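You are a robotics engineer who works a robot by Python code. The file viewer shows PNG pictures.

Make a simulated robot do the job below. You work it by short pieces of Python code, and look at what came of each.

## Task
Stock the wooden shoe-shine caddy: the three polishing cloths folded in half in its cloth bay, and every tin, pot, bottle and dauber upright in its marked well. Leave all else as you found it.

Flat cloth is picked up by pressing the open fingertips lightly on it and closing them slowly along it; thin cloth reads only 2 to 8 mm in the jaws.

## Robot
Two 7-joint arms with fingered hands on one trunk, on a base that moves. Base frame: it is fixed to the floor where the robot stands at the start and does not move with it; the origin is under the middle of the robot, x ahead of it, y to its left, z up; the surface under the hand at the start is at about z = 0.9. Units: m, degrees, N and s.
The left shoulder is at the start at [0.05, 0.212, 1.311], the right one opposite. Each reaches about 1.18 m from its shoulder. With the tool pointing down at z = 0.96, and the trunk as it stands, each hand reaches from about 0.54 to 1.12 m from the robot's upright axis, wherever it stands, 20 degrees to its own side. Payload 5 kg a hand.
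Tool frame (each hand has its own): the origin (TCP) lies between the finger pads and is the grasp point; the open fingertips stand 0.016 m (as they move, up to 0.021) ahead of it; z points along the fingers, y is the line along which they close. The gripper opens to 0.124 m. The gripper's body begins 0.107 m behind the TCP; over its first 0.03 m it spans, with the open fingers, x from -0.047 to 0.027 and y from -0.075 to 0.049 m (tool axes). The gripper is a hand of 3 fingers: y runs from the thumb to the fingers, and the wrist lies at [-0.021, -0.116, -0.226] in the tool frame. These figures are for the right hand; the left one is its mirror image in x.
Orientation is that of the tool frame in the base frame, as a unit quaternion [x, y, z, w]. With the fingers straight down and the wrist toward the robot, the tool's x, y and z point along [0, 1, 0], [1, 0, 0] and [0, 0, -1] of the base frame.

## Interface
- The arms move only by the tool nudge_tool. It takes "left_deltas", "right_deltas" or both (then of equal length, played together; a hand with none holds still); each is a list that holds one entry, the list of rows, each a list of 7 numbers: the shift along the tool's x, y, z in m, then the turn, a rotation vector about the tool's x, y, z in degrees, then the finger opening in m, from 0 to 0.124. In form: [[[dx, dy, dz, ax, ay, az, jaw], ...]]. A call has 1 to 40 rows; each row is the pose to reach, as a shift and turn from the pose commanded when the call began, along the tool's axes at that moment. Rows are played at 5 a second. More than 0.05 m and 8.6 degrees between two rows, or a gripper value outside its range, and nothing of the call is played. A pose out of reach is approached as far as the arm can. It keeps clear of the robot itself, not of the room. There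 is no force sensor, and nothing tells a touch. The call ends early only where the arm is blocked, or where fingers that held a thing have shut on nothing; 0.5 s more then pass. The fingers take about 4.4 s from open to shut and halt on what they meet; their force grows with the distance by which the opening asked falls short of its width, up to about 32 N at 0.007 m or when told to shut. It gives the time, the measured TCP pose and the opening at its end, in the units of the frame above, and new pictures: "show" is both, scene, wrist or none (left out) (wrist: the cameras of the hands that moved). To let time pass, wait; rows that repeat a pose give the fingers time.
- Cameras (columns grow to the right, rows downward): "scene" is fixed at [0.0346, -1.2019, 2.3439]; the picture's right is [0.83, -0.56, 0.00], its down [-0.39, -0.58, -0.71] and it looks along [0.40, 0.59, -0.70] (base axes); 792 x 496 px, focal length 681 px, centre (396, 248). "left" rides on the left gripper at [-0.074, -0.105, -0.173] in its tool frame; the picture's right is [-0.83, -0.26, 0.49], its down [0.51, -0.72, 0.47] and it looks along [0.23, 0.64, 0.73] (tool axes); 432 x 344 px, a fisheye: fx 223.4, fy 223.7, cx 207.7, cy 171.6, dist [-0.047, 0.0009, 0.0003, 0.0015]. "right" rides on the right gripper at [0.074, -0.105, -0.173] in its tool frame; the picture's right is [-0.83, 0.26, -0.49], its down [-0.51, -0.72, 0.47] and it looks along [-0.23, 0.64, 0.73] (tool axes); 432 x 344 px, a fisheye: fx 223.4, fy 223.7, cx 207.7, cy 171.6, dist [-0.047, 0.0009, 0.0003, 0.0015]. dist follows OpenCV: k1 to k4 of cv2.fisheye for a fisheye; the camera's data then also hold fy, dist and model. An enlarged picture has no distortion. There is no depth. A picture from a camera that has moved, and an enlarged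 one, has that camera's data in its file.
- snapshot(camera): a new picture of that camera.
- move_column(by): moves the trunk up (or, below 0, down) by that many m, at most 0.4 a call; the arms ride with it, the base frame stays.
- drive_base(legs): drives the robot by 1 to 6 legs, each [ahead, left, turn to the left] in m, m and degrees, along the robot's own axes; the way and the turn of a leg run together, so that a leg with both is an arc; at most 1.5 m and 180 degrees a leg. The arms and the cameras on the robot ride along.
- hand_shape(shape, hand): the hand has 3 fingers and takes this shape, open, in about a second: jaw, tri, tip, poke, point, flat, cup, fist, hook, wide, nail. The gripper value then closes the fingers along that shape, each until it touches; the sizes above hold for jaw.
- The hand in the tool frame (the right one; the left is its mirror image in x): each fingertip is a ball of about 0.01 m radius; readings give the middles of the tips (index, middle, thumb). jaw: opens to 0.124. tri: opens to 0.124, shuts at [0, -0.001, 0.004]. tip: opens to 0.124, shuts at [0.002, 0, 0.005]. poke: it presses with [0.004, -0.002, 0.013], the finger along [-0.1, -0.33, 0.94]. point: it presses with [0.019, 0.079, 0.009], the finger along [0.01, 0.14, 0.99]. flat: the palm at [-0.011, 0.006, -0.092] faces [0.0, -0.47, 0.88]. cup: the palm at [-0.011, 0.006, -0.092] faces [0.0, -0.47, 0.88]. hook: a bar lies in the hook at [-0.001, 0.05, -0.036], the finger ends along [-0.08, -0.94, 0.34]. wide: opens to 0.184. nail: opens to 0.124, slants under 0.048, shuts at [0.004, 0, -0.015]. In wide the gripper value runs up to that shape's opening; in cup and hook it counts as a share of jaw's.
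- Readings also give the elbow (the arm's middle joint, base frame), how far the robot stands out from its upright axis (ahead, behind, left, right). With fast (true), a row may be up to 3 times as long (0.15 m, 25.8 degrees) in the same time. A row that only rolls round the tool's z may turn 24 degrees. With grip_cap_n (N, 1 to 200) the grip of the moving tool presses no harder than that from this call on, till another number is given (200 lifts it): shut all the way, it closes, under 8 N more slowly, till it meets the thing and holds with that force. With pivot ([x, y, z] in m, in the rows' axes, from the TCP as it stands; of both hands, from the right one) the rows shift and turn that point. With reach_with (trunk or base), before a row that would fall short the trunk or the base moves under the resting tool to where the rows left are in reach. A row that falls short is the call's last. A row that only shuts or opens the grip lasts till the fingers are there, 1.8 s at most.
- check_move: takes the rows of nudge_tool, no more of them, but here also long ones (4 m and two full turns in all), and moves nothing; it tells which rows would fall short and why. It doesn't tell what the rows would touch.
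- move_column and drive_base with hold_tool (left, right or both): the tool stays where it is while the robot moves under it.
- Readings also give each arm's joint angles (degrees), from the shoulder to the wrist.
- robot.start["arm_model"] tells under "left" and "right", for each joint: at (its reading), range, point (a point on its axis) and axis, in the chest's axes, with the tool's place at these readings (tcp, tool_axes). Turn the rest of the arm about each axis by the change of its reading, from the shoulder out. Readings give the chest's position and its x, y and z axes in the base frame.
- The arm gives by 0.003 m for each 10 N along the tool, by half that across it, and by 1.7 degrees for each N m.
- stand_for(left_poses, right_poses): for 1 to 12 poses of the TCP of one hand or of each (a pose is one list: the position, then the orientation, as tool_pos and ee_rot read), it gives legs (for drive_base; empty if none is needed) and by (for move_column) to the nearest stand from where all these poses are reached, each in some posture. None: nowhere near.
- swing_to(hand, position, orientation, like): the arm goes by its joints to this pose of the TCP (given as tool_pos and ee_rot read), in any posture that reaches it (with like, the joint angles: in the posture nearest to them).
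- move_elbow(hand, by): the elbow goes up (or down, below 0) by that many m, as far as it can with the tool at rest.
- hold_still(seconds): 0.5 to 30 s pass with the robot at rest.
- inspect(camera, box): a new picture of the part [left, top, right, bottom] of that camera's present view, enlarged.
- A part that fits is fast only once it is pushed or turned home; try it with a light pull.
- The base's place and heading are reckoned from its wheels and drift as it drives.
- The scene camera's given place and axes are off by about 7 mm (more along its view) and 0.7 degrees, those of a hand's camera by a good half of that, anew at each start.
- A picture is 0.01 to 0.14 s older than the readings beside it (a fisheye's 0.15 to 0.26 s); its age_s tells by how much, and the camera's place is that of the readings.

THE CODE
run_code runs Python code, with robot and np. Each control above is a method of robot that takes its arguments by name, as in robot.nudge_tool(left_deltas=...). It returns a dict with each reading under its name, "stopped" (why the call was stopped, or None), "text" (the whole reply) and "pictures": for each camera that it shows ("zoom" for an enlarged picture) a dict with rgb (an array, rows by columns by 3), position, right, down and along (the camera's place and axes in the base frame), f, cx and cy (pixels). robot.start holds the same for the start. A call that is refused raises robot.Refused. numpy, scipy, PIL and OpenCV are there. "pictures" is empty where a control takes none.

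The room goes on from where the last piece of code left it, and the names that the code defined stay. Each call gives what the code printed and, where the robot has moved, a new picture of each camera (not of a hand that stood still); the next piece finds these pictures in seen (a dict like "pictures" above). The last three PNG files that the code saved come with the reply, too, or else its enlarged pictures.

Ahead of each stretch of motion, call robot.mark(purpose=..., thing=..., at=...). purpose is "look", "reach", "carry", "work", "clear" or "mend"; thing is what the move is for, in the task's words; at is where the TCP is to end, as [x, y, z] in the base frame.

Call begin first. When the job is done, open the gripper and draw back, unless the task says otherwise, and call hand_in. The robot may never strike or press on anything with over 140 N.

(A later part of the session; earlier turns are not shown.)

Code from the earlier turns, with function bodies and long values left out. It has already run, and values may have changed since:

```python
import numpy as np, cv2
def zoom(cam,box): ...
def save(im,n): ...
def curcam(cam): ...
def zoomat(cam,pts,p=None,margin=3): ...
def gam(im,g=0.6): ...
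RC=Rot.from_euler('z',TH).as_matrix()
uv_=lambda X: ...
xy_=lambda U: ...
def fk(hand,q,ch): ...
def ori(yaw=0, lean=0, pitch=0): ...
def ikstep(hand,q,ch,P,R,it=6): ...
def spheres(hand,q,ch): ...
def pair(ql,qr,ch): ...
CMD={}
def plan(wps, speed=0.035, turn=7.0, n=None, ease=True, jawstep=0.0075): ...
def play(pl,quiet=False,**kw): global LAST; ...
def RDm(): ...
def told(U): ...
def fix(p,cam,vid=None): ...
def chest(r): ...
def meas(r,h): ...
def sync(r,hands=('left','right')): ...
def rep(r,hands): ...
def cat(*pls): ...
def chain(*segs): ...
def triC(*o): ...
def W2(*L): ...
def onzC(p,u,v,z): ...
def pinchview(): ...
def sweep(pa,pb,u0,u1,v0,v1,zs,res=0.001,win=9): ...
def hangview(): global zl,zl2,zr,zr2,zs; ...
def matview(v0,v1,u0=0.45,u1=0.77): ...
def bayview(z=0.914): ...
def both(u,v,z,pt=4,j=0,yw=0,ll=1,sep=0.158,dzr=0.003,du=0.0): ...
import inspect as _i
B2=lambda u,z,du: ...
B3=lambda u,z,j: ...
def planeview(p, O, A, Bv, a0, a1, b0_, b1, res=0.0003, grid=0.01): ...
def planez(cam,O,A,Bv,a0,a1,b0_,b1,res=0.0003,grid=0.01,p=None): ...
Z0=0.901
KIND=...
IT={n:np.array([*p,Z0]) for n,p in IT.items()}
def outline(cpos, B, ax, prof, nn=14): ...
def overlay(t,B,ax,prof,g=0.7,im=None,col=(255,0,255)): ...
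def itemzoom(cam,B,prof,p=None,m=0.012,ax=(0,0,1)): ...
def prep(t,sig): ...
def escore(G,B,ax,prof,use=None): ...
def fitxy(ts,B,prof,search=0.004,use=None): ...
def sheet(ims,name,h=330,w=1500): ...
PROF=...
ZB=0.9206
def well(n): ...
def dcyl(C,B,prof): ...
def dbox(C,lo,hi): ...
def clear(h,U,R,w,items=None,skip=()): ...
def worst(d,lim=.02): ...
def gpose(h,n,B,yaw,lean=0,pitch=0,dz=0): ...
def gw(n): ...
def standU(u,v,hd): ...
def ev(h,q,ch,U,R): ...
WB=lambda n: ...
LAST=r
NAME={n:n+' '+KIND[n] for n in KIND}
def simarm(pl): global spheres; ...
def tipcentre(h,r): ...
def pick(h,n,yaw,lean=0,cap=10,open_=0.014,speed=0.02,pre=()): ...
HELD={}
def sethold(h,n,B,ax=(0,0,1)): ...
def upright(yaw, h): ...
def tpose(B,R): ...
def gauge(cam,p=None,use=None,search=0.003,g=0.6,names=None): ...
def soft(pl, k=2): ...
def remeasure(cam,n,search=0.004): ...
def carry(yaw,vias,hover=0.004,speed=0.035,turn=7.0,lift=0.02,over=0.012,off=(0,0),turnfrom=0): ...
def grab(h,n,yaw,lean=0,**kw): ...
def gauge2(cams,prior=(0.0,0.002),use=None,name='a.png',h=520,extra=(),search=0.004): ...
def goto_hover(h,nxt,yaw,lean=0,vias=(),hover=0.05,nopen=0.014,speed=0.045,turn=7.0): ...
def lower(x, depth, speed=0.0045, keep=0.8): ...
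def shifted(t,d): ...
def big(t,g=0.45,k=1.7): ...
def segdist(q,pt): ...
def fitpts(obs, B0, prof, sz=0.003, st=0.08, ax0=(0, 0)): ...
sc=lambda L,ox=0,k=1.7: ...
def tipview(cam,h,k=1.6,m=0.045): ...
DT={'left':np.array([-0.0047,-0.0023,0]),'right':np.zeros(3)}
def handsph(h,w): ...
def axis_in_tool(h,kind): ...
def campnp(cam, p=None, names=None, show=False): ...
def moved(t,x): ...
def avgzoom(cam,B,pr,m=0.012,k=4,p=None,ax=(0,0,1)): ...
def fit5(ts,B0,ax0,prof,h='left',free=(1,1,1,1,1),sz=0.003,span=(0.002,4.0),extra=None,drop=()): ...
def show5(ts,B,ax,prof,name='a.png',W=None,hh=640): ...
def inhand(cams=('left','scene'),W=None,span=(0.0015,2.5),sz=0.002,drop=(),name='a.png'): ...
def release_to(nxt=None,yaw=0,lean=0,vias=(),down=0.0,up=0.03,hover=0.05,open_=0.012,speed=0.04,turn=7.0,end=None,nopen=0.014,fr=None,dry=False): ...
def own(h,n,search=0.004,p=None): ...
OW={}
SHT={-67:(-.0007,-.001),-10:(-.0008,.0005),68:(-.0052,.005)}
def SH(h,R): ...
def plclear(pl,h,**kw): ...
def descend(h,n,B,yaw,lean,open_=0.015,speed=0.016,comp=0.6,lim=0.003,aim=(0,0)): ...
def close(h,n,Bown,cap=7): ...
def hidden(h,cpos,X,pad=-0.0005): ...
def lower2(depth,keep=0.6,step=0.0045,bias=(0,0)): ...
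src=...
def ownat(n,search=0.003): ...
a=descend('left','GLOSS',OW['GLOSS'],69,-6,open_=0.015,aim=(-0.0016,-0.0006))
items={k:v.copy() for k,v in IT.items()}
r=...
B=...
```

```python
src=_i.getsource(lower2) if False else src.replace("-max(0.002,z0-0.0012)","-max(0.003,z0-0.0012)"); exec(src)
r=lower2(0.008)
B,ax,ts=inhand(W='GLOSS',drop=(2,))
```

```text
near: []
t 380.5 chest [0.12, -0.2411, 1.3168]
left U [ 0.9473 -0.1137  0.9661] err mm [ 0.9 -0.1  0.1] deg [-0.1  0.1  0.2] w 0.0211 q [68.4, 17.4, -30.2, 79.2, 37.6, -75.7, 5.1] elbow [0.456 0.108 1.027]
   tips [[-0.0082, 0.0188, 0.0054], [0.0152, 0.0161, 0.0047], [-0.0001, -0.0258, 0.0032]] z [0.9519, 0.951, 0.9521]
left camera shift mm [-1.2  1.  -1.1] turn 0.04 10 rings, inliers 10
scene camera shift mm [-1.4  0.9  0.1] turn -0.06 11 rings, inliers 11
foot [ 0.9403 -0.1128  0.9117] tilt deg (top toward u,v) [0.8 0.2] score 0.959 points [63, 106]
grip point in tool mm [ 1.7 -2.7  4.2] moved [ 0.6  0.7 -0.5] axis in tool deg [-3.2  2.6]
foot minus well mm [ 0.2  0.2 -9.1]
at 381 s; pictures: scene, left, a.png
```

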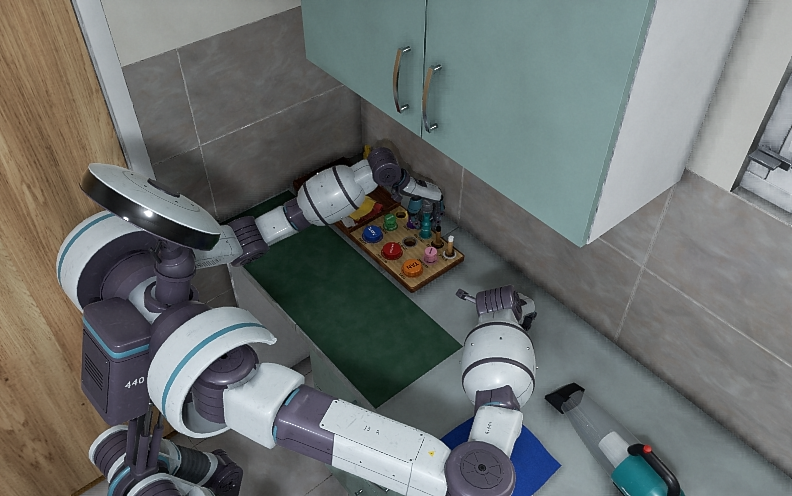

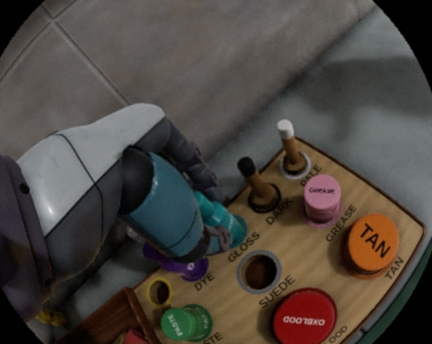

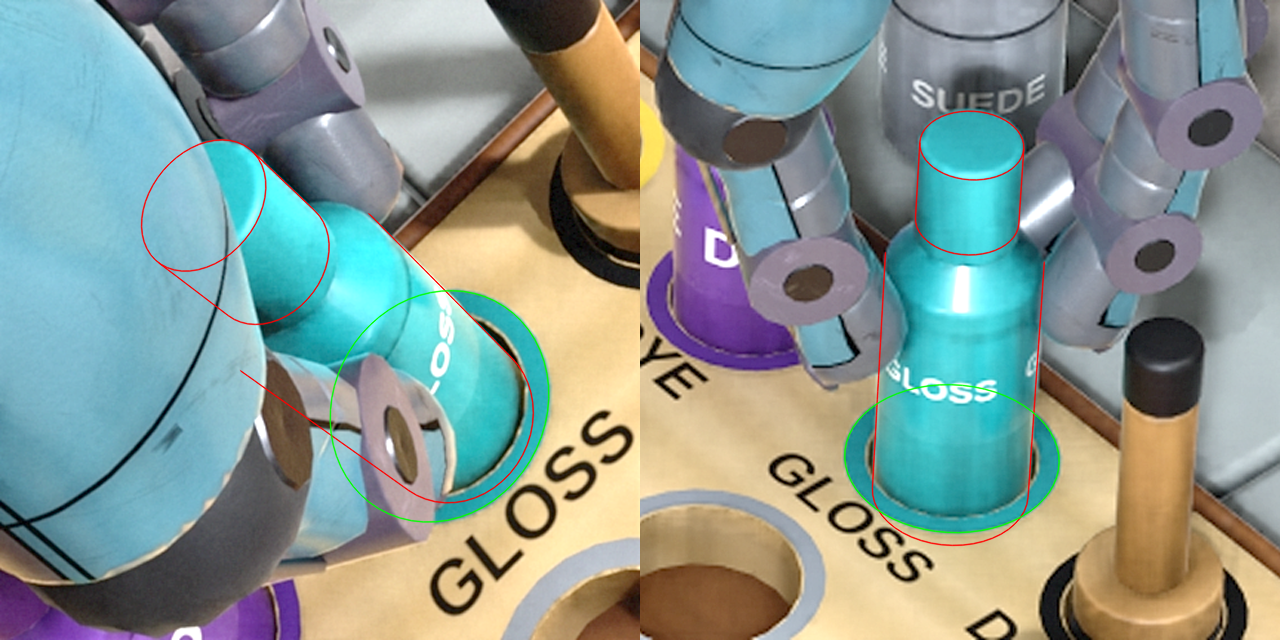

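```python
SHT[68]=(-.0045,.0035)
r=release_to('OIL',74,-12,vias=[[0.945,0.02,1.04],[0.965,0.17,1.04],[1.0,0.25,1.032]],fr=[0.35,0.8,0.98],down=0.0055,up=0.06,hover=0.062,open_=0.013,nopen=0.014,speed=0.04)
if r:
    a=ownat('OIL',0.004); _,b=remeasure('scene','GLOSS'); c=gam(zoom('scene',[330,100,420,185])['rgb'],0.6); sheet([a,b,c],'a.png',h=480)
```

```text
rows 23 {} {'left': [81.0, 20.0, -18.0, 50.0, -4.0, -85.0, 71.0]}
  near: []
  near: [(0.007, 'wall', 'dip', 19), (0.0117, 'side', 'pip', 19)]
opened 0.0374 err [ 0.6  0.3 -0.1]
t 387.3 chest [0.1199, -0.2411, 1.3168]
left U [1.0267 0.2756 1.0159] err mm [-0.1  0.3 -0. ] deg [-0.1  0.2  0.2] w 0.0377 q [81.5, 19.9, -17.4, 49.8, -4.7, -84.7, 70.7] elbow [0.503 0.138 1.124]
   tips [[-0.0092, 0.0277, 0.005], [0.0151, 0.0276, 0.005], [0.0007, -0.0298, 0.0044]] z [1.0028, 0.9978, 1.0015]
foot [1.0292 0.2718 0.901 ] tilt deg (top toward u,v) [0. 0.] score 1.025 points [91]
OIL own minus map mm [ 5.9 -4.3  0. ]
scene GLOSS [ 0.9415 -0.1112  0.9056] [1.4 1.8 0. ] 0.8
at 387 s; pictures: scene, left, a.png
```

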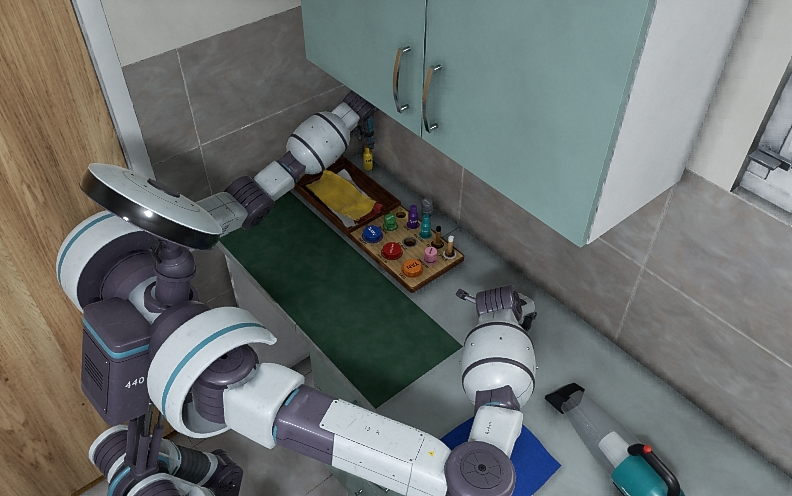

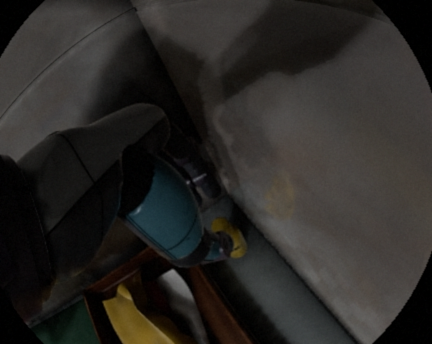

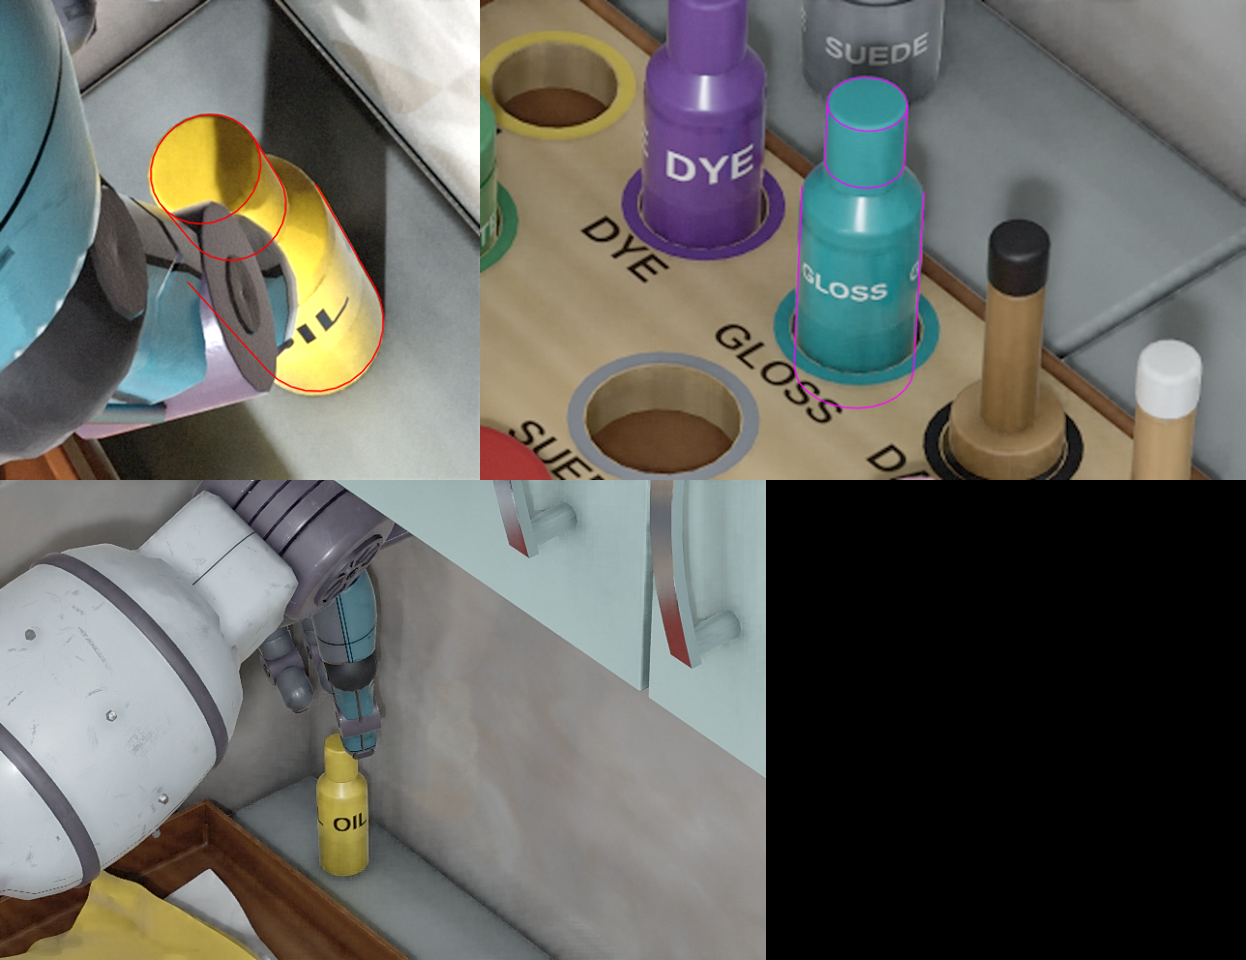

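```python
SHT[68]=(-.0059,.0043)
a=descend('left','OIL',OW['OIL'],74,-12,open_=0.014,aim=(-0.0012,-0.001))
if a is not None and np.abs(meas(LAST,'left')[0]-CMD['left'][0]).max()<0.0015:
    r=close('left','OIL',OW['OIL'],cap=7)
    XO=[*(IT['OIL']-OW['OIL']),0]; HELD['x']=np.array(XO)
    B,ax,ts=inhand(xown=XO,span=(0.002,3),sz=0.0007)
```

```text
rows 8 {} {'left': [79.0, 19.0, -18.0, 47.0, -5.0, -79.0, 73.0]}
  near: [(0.0078, 'wall', 'dip', 1), (0.0106, 'side', 'pip', 0)]
t 388.9 chest [0.1198, -0.2412, 1.3168]
left U [1.0278 0.2753 0.9535] err mm [ 0.4 -0.3 -0.2] deg [-0.1  0.3  0.2] w 0.0377 q [78.9, 19.0, -17.3, 46.5, -5.7, -79.5, 72.7] elbow [0.497 0.131 1.104]
   tips [[-0.0092, 0.0277, 0.005], [0.0151, 0.0276, 0.005], [0.0007, -0.0298, 0.0044]] z [0.9404, 0.9355, 0.9391]
foot [1.0293 0.2717 0.901 ] tilt deg (top toward u,v) [0. 0.] score 0.961 points [82]
item vs before [ 0.1 -0.1  0. ] off the aim in tool axes, mm [-0.9 -0.7 -0.3]
t 390.5 chest [0.1199, -0.2411, 1.3168]
left U [1.0278 0.2754 0.953 ] err mm [ 0.4 -0.2 -0.7] deg [-0.1  0.2  0.2] w 0.024 q [78.8, 19.0, -17.3, 46.5, -5.7, -79.4, 72.8] elbow [0.497 0.131 1.104]
   tips [[-0.0089, 0.0192, 0.0045], [0.0159, 0.0181, 0.0038], [0.0006, -0.0236, 0.004]] z [0.9404, 0.936, 0.939]
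tips centre (array([ 0.0026, -0.0007]), 0.013)
scene camera shift mm [-0.7  1.  -0.5] turn -0.04 11 rings, inliers 11
foot [1.023  0.2745 0.9015] tilt deg (top toward u,v) [0.4 0.3] score 0.97 points [79, 64]
grip point in tool mm [ 0.8 -1.9  3. ] moved [-0.5 -1.2 -0.4] axis in tool deg [-12.1   0.3]
at 391 s; pictures: scene, left, a.png
```

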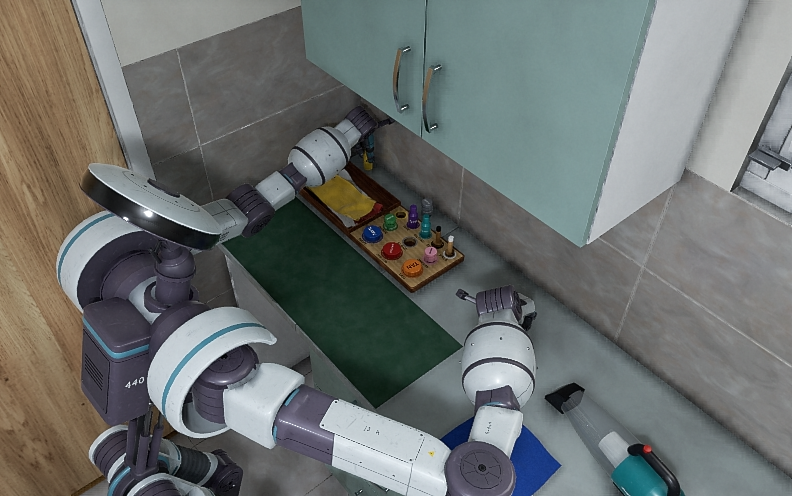

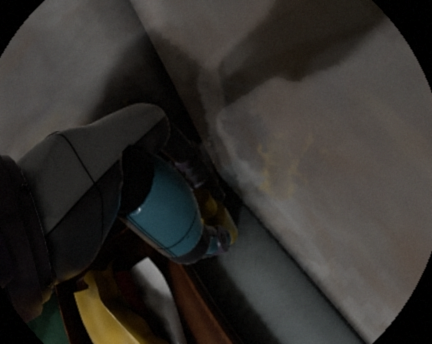

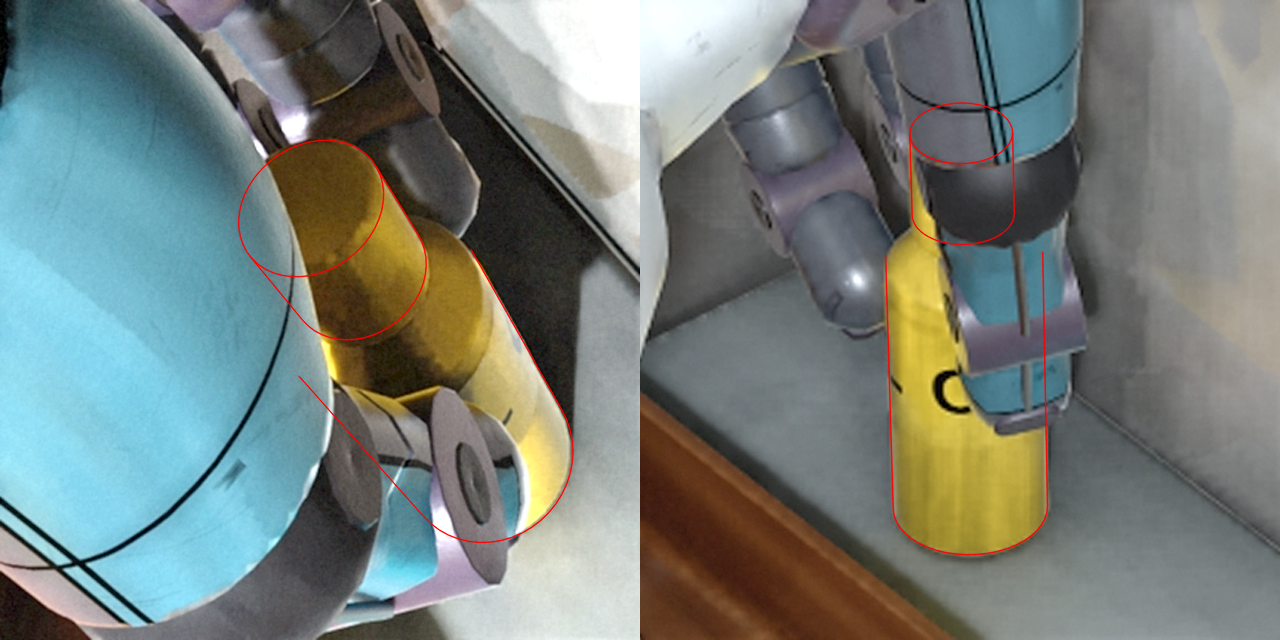

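```python
g=HELD['b']+HELD['a']*0.049; a_=HELD['a']+np.radians([3.5,1.5,0]); HELD['a']=a_/np.linalg.norm(a_); HELD['b']=g-HELD['a']*0.049
r=carry(-18,[[1.003,0.25,0.956],[0.965,0.13,0.965]],lift=0.028,hover=0.006,speed=0.032,over=0.026,off=(0.001,-0.0005),turnfrom=1)
if r and not r['stopped']: B,ax,ts=inhand(W='OIL',span=(0.002,3.5))
```

```text
rows 23 {} {'left': [67.0, 23.0, -22.0, 76.0, 46.0, -77.0, -2.0]}
  near: [(0.0097, 'wall', 'dip', 0), (0.0143, 'side', 'pip', 0)]
STOPPED stopped in row 12 (left hand): the held thing left the tool; the commanded pose is now the measured one
t 393.1 chest [0.1198, -0.2412, 1.3166]
left U [0.9674 0.1394 1.0159] err mm [ 21.6 136.1  37.5] deg [-2.   0.1 48.3] w 0.0 q [67.9, 25.6, -18.5, 78.9, 18.8, -82.6, 40.1] elbow [0.432 0.177 1.042]
   tips [[-0.0075, 0.0094, 0.005], [0.0162, 0.0067, 0.0042], [0.0001, -0.0116, 0.004]] z [1.0026, 0.999, 1.0016]
at 393 s; pictures: scene, left
```

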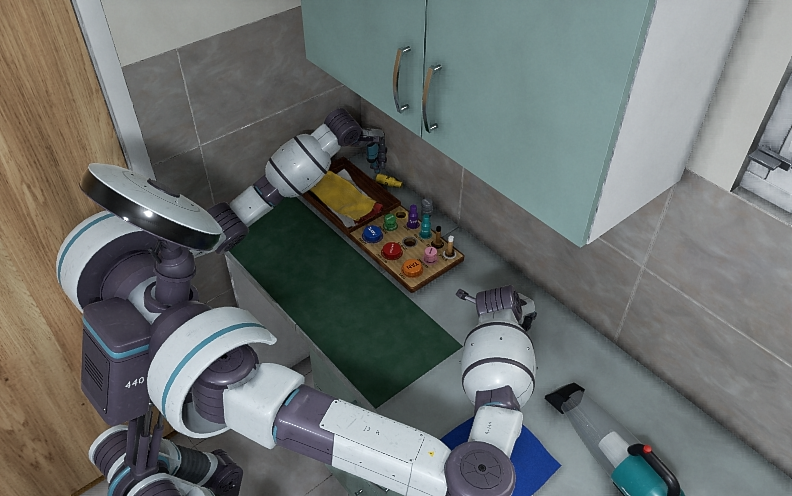

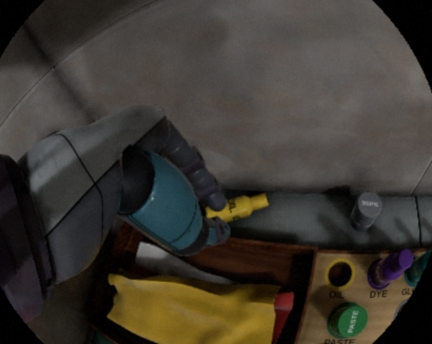

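```python
sync(LAST,['left']); HELD.clear()
import time; time.sleep(3.0)
r=robot.hold_still(seconds=0.5); LAST=r
tS=fix(zoom('scene',[362,158,422,200]),'scene'); tL=fix(zoom('left',[185,150,305,270]),'left')
save(big(tS,k=1.3),'a.png'); save(big(tL,k=1.7),'b.png'); print(r['time_s'])
```

```text
393.6
at 394 s; pictures: scene, a.png, b.png
```

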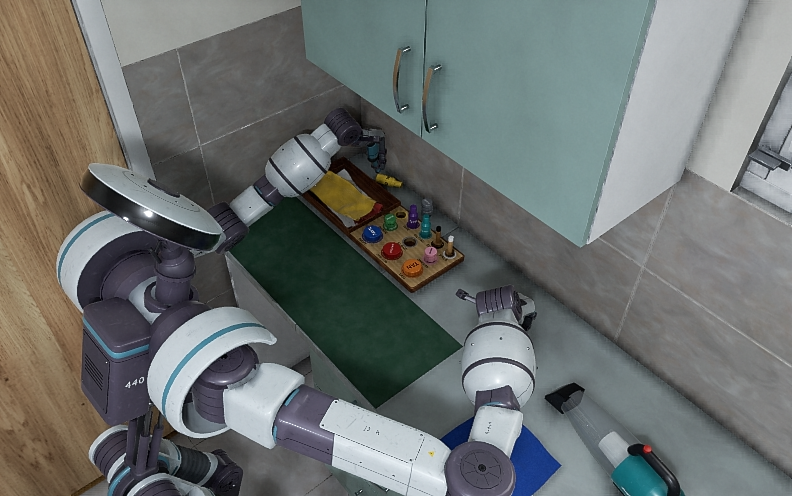

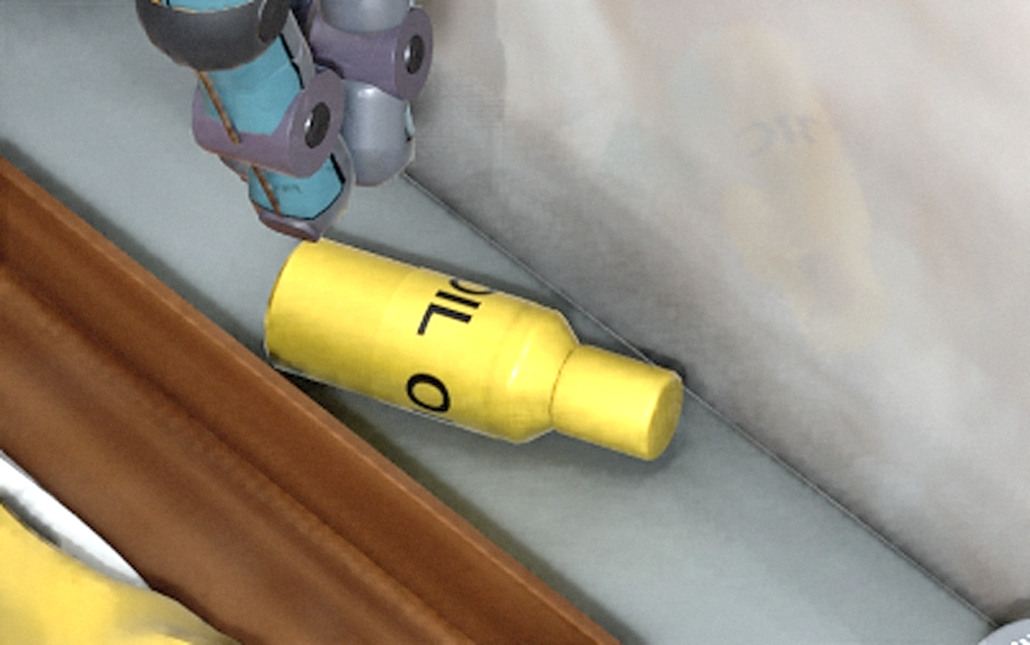

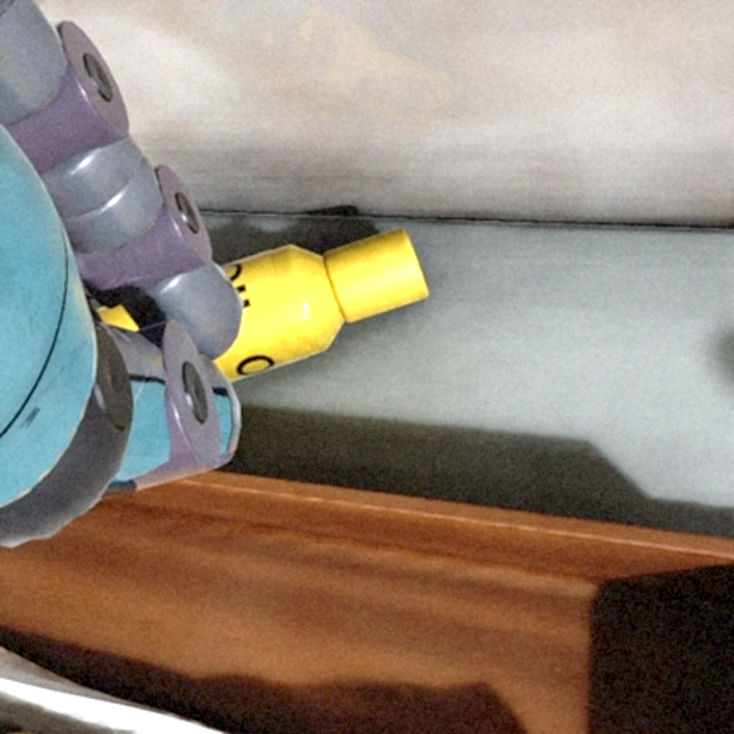

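```python
pr=PROF['bottle']
def fitlying(ts,B0,az0,z,span=(0.004,5),use=(0,1,3,4,5,6)):
    rng=np.random.default_rng(1); mid=lambda B,az: B+0.044*np.array([np.cos(az),np.sin(az),0]); M=mid(np.array([*B0[:2],z]),np.radians(az0)); mu=np.array([M[0],M[1],np.radians(az0)]); sd=np.array([span[0],span[0],np.radians(span[1])])
    def un(x): a=np.array([np.cos(x[2]),np.sin(x[2]),0]); return np.array([x[0],x[1],z])-0.044*a,a
    for mm,its in ((0.0012,4),(0.0005,5)):
        G=[prep(t,max(1,mm*t['f']/np.linalg.norm(xy_(M)-t['position']))) for t in ts]
        for it in range(its):
            X=np.vstack([mu,mu+sd*rng.normal(size=(90,3))]); S=np.array([escore(G,*un(x),pr,use) for x in X]); E=X[np.argsort(-S)[:8]]; sd=0.5*E.std(0)+0.45*sd*0.8; mu=E[:4].mean(0)
    B,a=un(mu); print('foot',B.round(4),'cap end',(B+a*.0875).round(4),'azimuth',np.degrees(mu[2]).round(1),'score',S.max().round(2)); return B,a
p,xs=campnp('scene'); tS=moved(fix(zoom('scene',[362,158,422,200]),'scene'),xs)
p,xl=campnp('left'); tL=moved(fix(zoom('left',[185,150,305,270]),'left'),xl)
F=onzC(tS,295/1.3,305/1.3,.9158); Cp=onzC(tS,665/1.3,415/1.3,.9158); print(F,Cp)
BL,aL=fitlying([tS],F,np.degrees(np.arctan2(*(Cp-F)[[1,0]])),.9158); fitlying([tL],BL,np.degrees(np.arctan2(aL[1],aL[0])),.9158,(0.002,2))
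show5([tS,tL],BL,aL,pr)
print('wall',onzC(tS,700/1.3,397/1.3,Z0),onzC(tS,980/1.3,618/1.3,Z0),onzC(tL,560/1.7,222/1.7,Z0),onzC(tL,230/1.7,211/1.7,Z0))
print('rim outer',onzC(tS,300/1.3,390/1.3,.936),onzC(tS,600/1.3,628/1.3,.936),onzC(tL,300/1.7,482/1.7,.936),onzC(tL,700/1.7,533/1.7,.936))
print('rim tri',triC((tS,300/1.3,390/1.3),(tL,300/1.7,482/1.7)))
print(robot.start.keys())
```

```text
scene camera shift mm [-0.8  1.  -0.4] turn -0.05 11 rings, inliers 11
left camera shift mm [-3.   2.2 -1.9] turn 0.07 5 rings, inliers 5
[1.0024 0.1961 0.9158] [1.0403 0.1168 0.9158]
foot [1.0036 0.1964 0.9158] cap end [1.04   0.1169 0.9158] azimuth -65.4 score 0.9
foot [1.0041 0.1958 0.9158] cap end [1.0393 0.1156 0.9158] azimuth -66.3 score 0.65
wall [1.0618 0.1303 0.901 ] [1.0602 0.0367 0.901 ] [1.0612 0.0818 0.901 ] [1.0613 0.1774 0.901 ]
rim outer [0.9699 0.1535 0.936 ] [0.9695 0.0542 0.936 ] [0.9695 0.1309 0.936 ] [0.9698 0.0488 0.936 ]
rim tri (array([0.9561, 0.1263, 0.9616]), [0.006, 0.006])
dict_keys(['stopped', 'text', 'time_s', 'left_tool_pos', 'left_ee_rot', 'left_width', 'left_shape', 'left_fingertips', 'left_joint angles', 'left_elbow', 'right_tool_pos', 'right_ee_rot', 'right_width', 'right_shape', 'right_fingertips', 'right_joint angles', 'right_elbow', 'trunk travel left (down, up)', 'robot x, y, heading', 'stands out', 'chest position', 'chest axes', 'pictures', 'arm_model'])
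at 394 s; pictures: a.png
```

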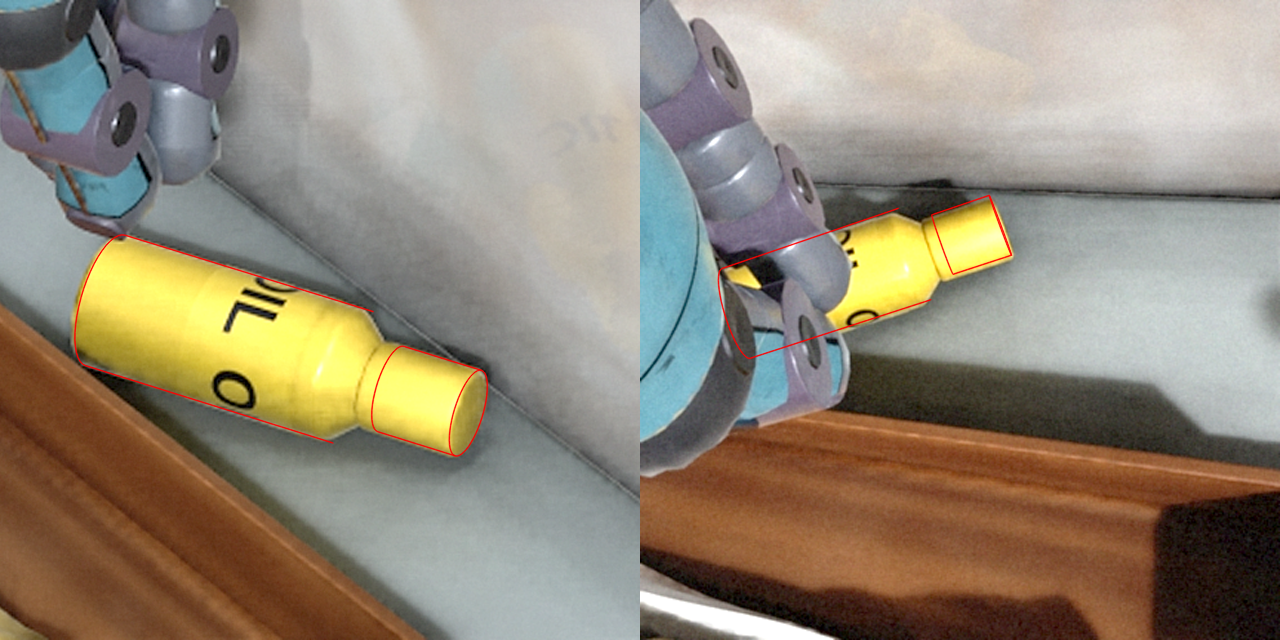

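```python
U,R,_=CMD['left']; print(worst(clear('left',U+SH('left',R),R,0.124,skip=['OIL']),0.04))
robot.mark(purpose='mend',thing=NAME['OIL'],at=told(U))
r=robot.hand_shape(shape='tip',hand='left'); LAST=r; CMD['left'][2]=0.124; rep(r,['left']); print(r['left_shape'],r['left_fingertips'],r['stopped'])
save(gam(zoom('scene',[335,105,415,185])['rgb'],0.6),'a.png'); save(gam(curcam('left')['rgb'],0.5),'b.png')
```

```text
[(0.0119, 'wall', 'dip')]
left U [0.9675 0.1394 1.0161] err mm [0.1 0.1 0.2] deg [0. 0. 0.] w 0.114 q [67.9, 25.6, -18.5, 78.9, 18.9, -82.6, 40.1] elbow [0.432 0.177 1.043]
   tips [[-0.0016, 0.0662, 0.0056], [0.0131, -0.0046, -0.055], [0.0006, -0.069, 0.0029]] z [1.0027, 1.0576, 1.0013]
tip [[-0.0016, 0.0662, 0.0056], [0.0131, -0.0046, -0.055], [0.0006, -0.069, 0.0029]] None
at 395 s; pictures: scene, left, a.png, b.png
```

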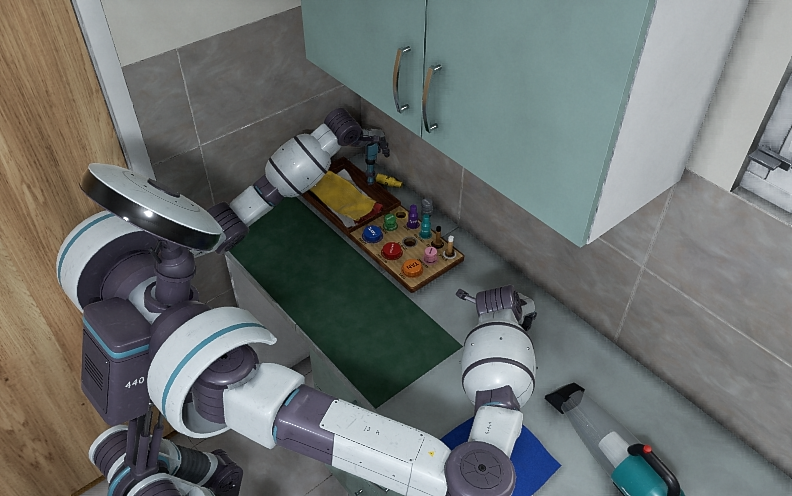

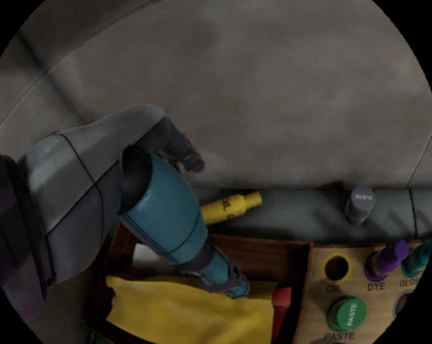

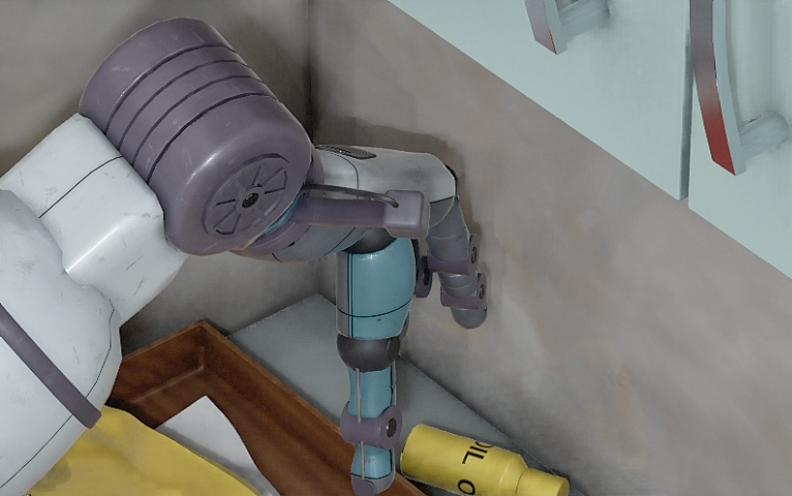

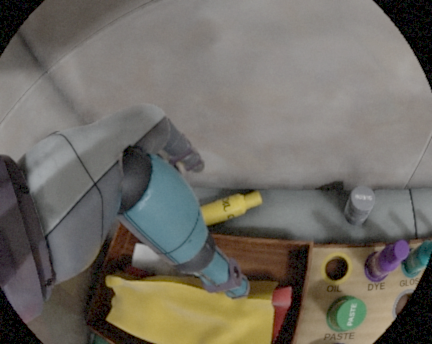

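```python
SHAPE={'left':'tip','right':'jaw'}
_hs3=handsph
def handsph(h,w):
    S,r,nm=_hs3(h,w)
    if SHAPE[h]=='tip':
        S=S.copy(); S[:5,0]=DT[h][0]+np.array([-.0018,-.003,-.004,-.005,-.008]); S[5:10]=DT[h]+np.array([[.013,-.005,-.055],[.014,.005,-.04],[.015,.016,-.038],[.016,.028,-.038],[.016,.035,-.062]])
    return S,r,nm
OILUP=IT.pop('OIL')
def clear(h,U,R,w,items=None,skip=()):
    items=IT if items is None else items
    S,r,nm=handsph(h,w); C=np.array(U)+S@R.T
    d={'wall':1.061-C[:,0],'side':.353-C[:,1],'top':C[:,2]-Z0,'block':dbox(C,(.76,-.262,.9),(.971,.04,ZB+.0005)),'bay':dbox(C,(.76,.034,.9),(.971,.34,.936))}
    for n,B in items.items():
        if n not in skip: d[n]=dcyl(C,B,PROF[KIND[n]])
    return {k:(round(float((v-r).min()),4),nm[(v-r).argmin()]) for k,v in d.items()}
Cap=BL+aL*.0875; nL=np.array([-aL[1],aL[0],0])   # nL points toward the wall
print(nL)
def endpose(oi,ot,lean,dz=0.0005):
    I=BL-aL*.009+nL*oi; T=Cap+aL*.009+nL*ot; d=I-T; psi=np.degrees(np.arctan2(d[1],d[0]))-1.3; R=ori(psi,lean)
    return (I+T)/2+[0,0,dz]-R@(DT['left']+[-.0006,0,.004]),R,psi
for oi,ot in ((0,0),(.004,-.002),(.007,-.003)):
    for lean in (-24,-28,-32,-36,-40):
        U,R,psi=endpose(oi,ot,lean); print(oi,ot,lean,round(psi,1),[w for w in worst(clear('left',U,R,0.102),0.014) if w[1]!='top'])
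ch=chest(LAST); q=np.array(LAST['left_joint angles'])
def armroom(q):
    C,rr,nm=spheres('left',q,ch); k=[i for i,x in enumerate(nm) if x not in ('hand','cam')]; C=C[k];rr=rr[k]
    return 'side %.3f top %.3f items %.3f'%((0.353-C[:,1]-rr).min(),(np.hypot(np.maximum(0.445-C[:,0],0),np.maximum(C[:,2]-0.9,0))-rr).min(),(dbox(C,(.76,-.262,.9),(.97,.34,.995))-rr).min())
U,R,psi=endpose(.006,-.003,-32); q1,e,m,j,_=ev('left',q,ch,U,R); print('pinch',np.round(q1),e.round(4),m.round(),j,armroom(q1))
for (u,v) in ((.68,-.02),(.68,.1),(.68,-.15),(.86,-.36)):
    for y1,l1 in ((70,-25),(40,-15),(20,-10)):
        q2,e,m,j,_=ev('left',q1,ch,np.array([u,v,.921]),ori(y1,l1)); q3,e3,m3,j3,_=ev('left',q2,ch,np.array([u,v-.03,.921]),ori(y1-90,0)); print(u,v,y1,np.round(q2),e.round(3),m.round(),j,armroom(q2),'|',np.round(q3),e3.round(3),m3.round(),j3,armroom(q3),pair(q3,LAST['right_joint angles'],ch)[0])
```

```text
[0.90940502 0.41591166 0.        ]
0 0 -24 113.3 [(-0.018, 'wall', 'cam'), (0.0031, 'bay', 'pip')]
0 0 -28 113.3 [(-0.0055, 'wall', 'cam'), (0.0001, 'bay', 'pip')]
0 0 -32 113.3 [(-0.003, 'bay', 'pip'), (0.0058, 'wall', 'ttip')]
0 0 -36 113.3 [(-0.006, 'bay', 'pip'), (0.0058, 'wall', 'ttip')]
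0 0 -40 113.3 [(-0.0088, 'bay', 'pip'), (0.0058, 'wall', 'ttip')]
0.004 -0.002 -24 110.0 [(-0.0131, 'wall', 'cam'), (0.0043, 'bay', 'pip')]
0.004 -0.002 -28 110.0 [(-0.0003, 'wall', 'cam'), (0.0012, 'bay', 'pip')]
0.004 -0.002 -32 110.0 [(-0.0018, 'bay', 'pip'), (0.0081, 'wall', 'ttip')]
0.004 -0.002 -36 110.0 [(-0.0048, 'bay', 'pip'), (0.0082, 'wall', 'ttip')]
0.004 -0.002 -40 110.0 [(-0.0074, 'bay', 'pip'), (0.0082, 'wall', 'ttip')]
0.007 -0.003 -24 107.9 [(-0.0101, 'wall', 'cam'), (0.0054, 'bay', 'pip')]
0.007 -0.003 -28 107.9 [(0.0023, 'bay', 'pip'), (0.0029, 'wall', 'cam')]
0.007 -0.003 -32 107.9 [(-0.0007, 'bay', 'pip'), (0.0095, 'wall', 'ttip')]
0.007 -0.003 -36 107.9 [(-0.0036, 'bay', 'pip'), (0.0095, 'wall', 'ttip')]
0.007 -0.003 -40 107.9 [(-0.006, 'bay', 'pip'), (0.0095, 'wall', 'ttip')]
pinch [ 71.   7. -15.  54. -30. -90. 119.] 0.0001 25.0 6 side 0.244 top 0.063 items -0.008
0.68 -0.02 70 [  32.   17.  -22.  127.  -18. -107.   89.] 0.0 8.0 6 side 0.182 top 0.031 items 0.208 | [ 45.  42. -31. 122.  39. -79.  23.] 0.0 22.0 4 side 0.001 top 0.091 items 0.185 0.293
0.68 -0.02 40 [  34.   25.  -20.  127.    4. -100.   67.] 0.0 15.0 6 side 0.113 top 0.051 items 0.214 | [ 48.  44. -31. 115.  62. -74. -11.] 0.0 29.0 4 side -0.011 top 0.096 items 0.150 0.293
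0.68 -0.02 20 [ 36.  32. -20. 126.  17. -93.  52.] 0.0 18.0 4 side 0.066 top 0.065 items 0.208 | [ 52.  43. -32. 109.  76. -78. -33.] 0.0 35.0 4 side -0.005 top 0.091 items 0.124 0.293
0.68 0.1 70 [  28.   25.   -9.  126.   -7. -100.   86.] 0.0 15.0 6 side 0.114 top 0.045 items 0.207 | [ 39.  53. -22. 118.  50. -71.  13.] 0.0 26.0 4 side -0.057 top 0.119 items 0.186 0.293
0.68 0.1 40 [ 29.  35.  -8. 125.  15. -92.  62.] 0.0 19.0 4 side 0.045 top 0.069 items 0.213 | [ 43.  52. -22. 110.  73. -72. -24.] 0.0 34.0 4 side -0.055 top 0.121 items 0.150 0.293
0.68 0.1 20 [ 30.  42. -10. 122.  29. -84.  47.] 0.0 22.0 4 side -0.001 top 0.087 items 0.208 | [ 48.  50. -24. 103.  84. -80. -45.] 0.0 35.0 6 side -0.046 top 0.119 items 0.124 0.293
0.68 -0.15 70 [  36.    7.  -34.  122.  -29. -113.   93.] 0.0 2.0 6 side 0.266 top 0.024 items 0.209 | [ 51.  30. -41. 122.  28. -87.  30.] 0.0 22.0 4 side 0.090 top 0.035 items 0.185 0.293
0.68 -0.15 40 [  38.   15.  -32.  125.   -8. -107.   71.] 0.0 8.0 6 side 0.202 top 0.031 items 0.214 | [ 54.  33. -41. 116.  51. -78.  -0.] 0.0 28.0 4 side 0.062 top 0.047 items 0.150 0.293
0.68 -0.15 20 [  41.   20.  -32.  125.    5. -100.   57.] 0.0 15.0 6 side 0.157 top 0.031 items 0.207 | [ 57.  33. -41. 110.  66. -78. -22.] 0.0 34.0 4 side 0.062 top 0.051 items 0.124 0.293
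0.86 -0.36 70 [  56.  -15.  -38.   80.  -32. -103.  104.] 0.0 8.0 2 side 0.329 top -0.002 items 0.102 | [ 67.   1. -47.  83.  20. -80.  26.] 0.0 24.0 2 side 0.311 top 0.030 items 0.056 0.092
0.86 -0.36 40 [ 58.  -8. -39.  85. -15. -97.  77.] 0.0 15.0 2 side 0.329 top -0.002 items 0.077 | [ 71.   5. -48.  77.  43. -73.  -5.] 0.0 28.0 2 side 0.284 top 0.052 items 0.044 0.121
0.86 -0.36 20 [ 60.  -4. -40.  86.  -3. -91.  60.] 0.0 19.0 2 side 0.329 top -0.001 items 0.067 | [ 74.   4. -47.  70.  58. -74. -29.] 0.0 27.0 2 side 0.291 top 0.073 items 0.040 0.115
at 395 s; pictures: none, as the robot has not moved
```

```python
def endposeA(oi,ot,lean,dz=0.0005,pitch=0):
    I=Cap+aL*.009+nL*oi; T=BL-aL*.009+nL*ot; d=I-T; psi=np.degrees(np.arctan2(d[1],d[0]))-1.3; R=ori(psi,lean,pitch)
    return (I+T)/2+[0,0,dz]-R@(DT['left']+[-.0006,0,.004]),R,psi
for oi,ot in ((0,0),(-.002,.003),(-.002,.006)):
    for lean in (14,18,22,26):
        U,R,psi=endposeA(oi,ot,lean); q1,e,m,j,_=ev('left',q,ch,U,R); print(oi,ot,lean,round(psi,1),[w for w in worst(clear('left',U,R,0.100),0.014) if w[1]!='top'],np.round(q1),e.round(4),armroom(q1))
U,R,psi=endposeA(-.002,.004,20); q1,e,m,j,_=ev('left',q,ch,U,R)
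for (u,v) in ((.69,-.12),(.69,-.2),(.69,-.28)):
    for y1,l1 in ((-70,10),(-85,10)):
        q2,e,m,j,_=ev('left',q1,ch,np.array([u,v,.921]),ori(y1,l1)); q3,e3,m3,j3,_=ev('left',q2,ch,np.array([u+.01,v-.03,.921]),ori(y1+90,0)); print(u,v,y1,np.round(q2),e.round(3),m.round(),j,armroom(q2),'|',np.round(q3),e3.round(3),m3.round(),j3,armroom(q3),pair(q3,LAST['right_joint angles'],ch)[0])
```

```text
0 0 14 -66.7 [(0.0057, 'wall', 'dip'), (0.0079, 'bay', 'tip_ip')] [ 88.  21. -28.  26.  69. -72. -88.] 0.0001 side 0.043 top 0.169 items 0.074
0 0 18 -66.7 [(0.006, 'wall', 'tip'), (0.0067, 'bay', 'tip_ip')] [ 83.  24. -29.  36.  70. -70. -85.] 0.0 side 0.049 top 0.155 items 0.061
0 0 22 -66.7 [(0.0055, 'bay', 'tip_ip'), (0.0059, 'wall', 'tip')] [ 80.  26. -30.  43.  70. -67. -84.] 0.0 side 0.054 top 0.145 items 0.054
0 0 26 -66.7 [(0.0044, 'bay', 'tip_ip'), (0.0058, 'wall', 'tip')] [ 78.  28. -32.  48.  70. -63. -83.] 0.0 side 0.054 top 0.132 items 0.049
-0.002 0.003 14 -69.4 [(0.0083, 'wall', 'tip'), (0.0113, 'bay', 'tip_ip')] [ 90.  20. -28.  21.  70. -73. -93.] 0.0 side 0.040 top 0.175 items 0.080
-0.002 0.003 18 -69.4 [(0.0082, 'wall', 'tip'), (0.0101, 'bay', 'tip_ip')] [ 85.  23. -29.  33.  71. -71. -89.] 0.0 side 0.045 top 0.159 items 0.064
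-0.002 0.003 22 -69.4 [(0.0081, 'wall', 'tip'), (0.0089, 'bay', 'tip_ip')] [ 81.  26. -30.  40.  71. -68. -88.] 0.0 side 0.050 top 0.148 items 0.055
-0.002 0.003 26 -69.4 [(0.0078, 'bay', 'tip_ip'), (0.008, 'wall', 'tip')] [ 78.  28. -31.  46.  72. -65. -87.] 0.0 side 0.051 top 0.136 items 0.050
-0.002 0.006 14 -71.1 [(0.0086, 'wall', 'tip')] [ 94.  18. -28.  12.  70. -73. -99.] 0.0002 side 0.039 top 0.183 items 0.088
-0.002 0.006 18 -71.1 [(0.0085, 'wall', 'tip'), (0.0132, 'bay', 'tip_ip')] [ 86.  23. -29.  30.  71. -72. -92.] 0.0001 side 0.042 top 0.163 items 0.068
-0.002 0.006 22 -71.1 [(0.0084, 'wall', 'tip'), (0.012, 'bay', 'tip_ip')] [ 82.  25. -30.  38.  72. -69. -90.] 0.0 side 0.047 top 0.150 items 0.057
-0.002 0.006 26 -71.1 [(0.0083, 'wall', 'tip'), (0.01, 'bay', 'tprox')] [ 79.  27. -31.  45.  73. -66. -89.] 0.0 side 0.049 top 0.140 items 0.051
0.69 -0.12 -70 [ 50.  35. -33. 114.  60. -78. -30.] 0.0 30.0 4 side 0.044 top 0.056 items 0.141 | [  44.   14.  -32.  119.   -4. -107.   47.] 0.0 8.0 6 side 0.209 top 0.013 items 0.186 0.235
0.69 -0.12 -85 [ 53.  35. -33. 110.  70. -81. -46.] 0.0 34.0 6 side 0.047 top 0.053 items 0.123 | [  44.   18.  -31.  120.    7. -100.   37.] 0.0 15.0 6 side 0.175 top 0.019 items 0.187 0.262
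0.69 -0.2 -70 [ 53.  28. -38. 114.  53. -80. -25.] 0.0 30.0 4 side 0.096 top 0.028 items 0.142 | [  45.    6.  -38.  115.  -10. -109.   49.] 0.0 6.0 6 side 0.273 top 0.006 items 0.181 0.163
0.69 -0.2 -85 [ 55.  28. -38. 110.  64. -82. -41.] 0.0 33.0 6 side 0.095 top 0.030 items 0.123 | [  45.   10.  -37.  117.    0. -102.   39.] 0.0 13.0 6 side 0.240 top 0.010 items 0.182 0.191
0.69 -0.28 -70 [ 55.  21. -43. 112.  47. -81. -20.] 0.0 32.0 4 side 0.154 top 0.010 items 0.141 | [  47.   -1.  -42.  110.  -15. -110.   51.] 0.0 5.0 6 side 0.329 top 0.000 items 0.178 0.099
0.69 -0.28 -85 [ 57.  21. -43. 108.  58. -82. -36.] 0.0 33.0 6 side 0.151 top 0.018 items 0.121 | [  47.    3.  -42.  112.   -5. -104.   41.] 0.0 11.0 6 side 0.304 top -0.001 items 0.178 0.127
at 395 s; pictures: none, as the robot has not moved
```

```python
Ue,Re,psi=endposeA(-.001,.003,20); print(Ue,psi)
Ue=Ue-SH('left',Re)
pl=soft(plan({'left':[([0.972,0.135,1.018],ori(-15,9),0.112),([0.995,0.145,1.005],ori(-55,17),0.105),(Ue+[-0.002,0,0.05],Re,0.103)]},speed=0.03,jawstep=0.0054),2)
ok=simarm(pl)&plclear(pl,'left')
ch=chest(LAST); q=LAST['left_joint angles']; E=[]
for U,R,j in pl['left']:
    q,e=ikstep('left',q,ch,xy_(U),RC@R); E.append(uv_(fk('left',q,ch)[2][3]))
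print(np.round(E,3)[::3])
if ok and np.max(np.array(E)[:,1])<0.235:
    robot.mark(purpose='mend',thing=NAME['OIL'],at=told(pl['left'][-1][0])); r=play(pl)
```

```text
[1.02537942 0.15564315 0.92129004] -68.89457034701624
  rows 21 {('l', 'side'): (0.047, 'wrist', 19)} {'left': [84.0, 26.0, -28.0, 41.0, 69.0, -73.0, -84.0]}
  near: [(0.0068, 'wall', 'dip', 5)]
[[0.433 0.179 1.045]
 [0.44  0.189 1.062]
 [0.444 0.2   1.079]
 [0.446 0.208 1.092]
 [0.451 0.212 1.103]
 [0.467 0.202 1.121]
 [0.492 0.178 1.143]]
t 400.4 chest [0.12, -0.2412, 1.3167]
left U [1.0242 0.1563 0.9714] err mm [ 0.2 -0.3  0.1] deg [-0.1  0.1 -0.1] w 0.1056 q [83.7, 25.2, -27.0, 41.3, 68.1, -73.7, -84.1] elbow [0.494 0.174 1.144]
   tips [[0.0001, 0.0613, 0.0046], [0.0133, -0.0041, -0.0569], [-0.0001, -0.0622, 0.0039]] z [0.9571, 1.0194, 0.9577]
at 400 s; pictures: scene, left
```

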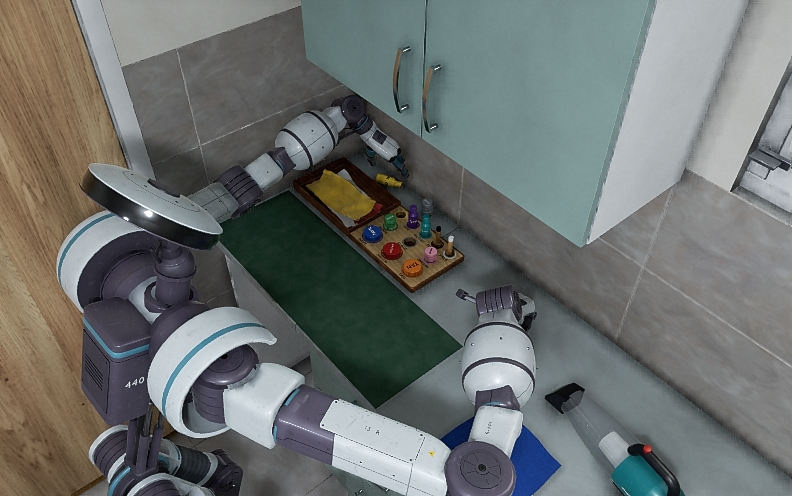

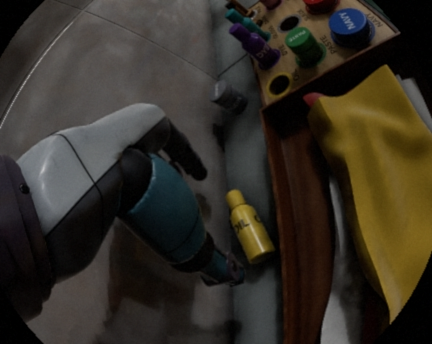

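```python
p,xl=campnp('left')
def lyzoom(cam,B,a,p=None,m=0.02,k=3):
    p=p or curcam(cam); pts=np.array([xy_(B+a*h+d) for h in (-m/2,.0875+m/2) for d in ([m,m,m],[-m,m,-m],[m,-m,-m],[-m,-m,m])])
    ts=[fix(zoomat(cam,pts,fix(p,cam),1),cam) for _ in range(k)]; t=dict(ts[0]); t['rgb']=np.mean([x['rgb'] for x in ts],0).round().astype(np.uint8); return t
PROF['bottle']=[(.0148,0,.060),(.0096,.067,.0875)]; pr=PROF['bottle']
t=lyzoom('left',BL,aL,p)
for dz in (-.003,0,.003): Bo,ao=fitlying([t],BL,-65.6,.9158+dz,(0.002,1.5))
Bo,ao=fitlying([t],BL,-65.6,.9158-xl[2],(0.002,1.5)); print((Bo-BL)*1000)
show5([t],Bo,ao,pr)
save(tipview('scene','left',1.3,m=0.08),'b.png'); save(tipview('left','left',1.7,m=0.075),'c.png')
```

```text
left camera shift mm [-1.5 -3.   1.7] turn -0.12 4 rings, inliers 4
foot [1.0071 0.1994 0.9128] cap end [1.0428 0.1195 0.9128] azimuth -65.9 score 0.79
foot [1.0037 0.2012 0.9158] cap end [1.0399 0.1216 0.9158] azimuth -65.6 score 0.83
foot [1.0014 0.2013 0.9188] cap end [1.0378 0.1218 0.9188] azimuth -65.4 score 0.85
foot [1.0054 0.2001 0.9141] cap end [1.0417 0.1205 0.9141] azimuth -65.5 score 0.8
[ 1.87637124  3.66467938 -1.67449369]
at 400 s; pictures: a.png, b.png, c.png
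```

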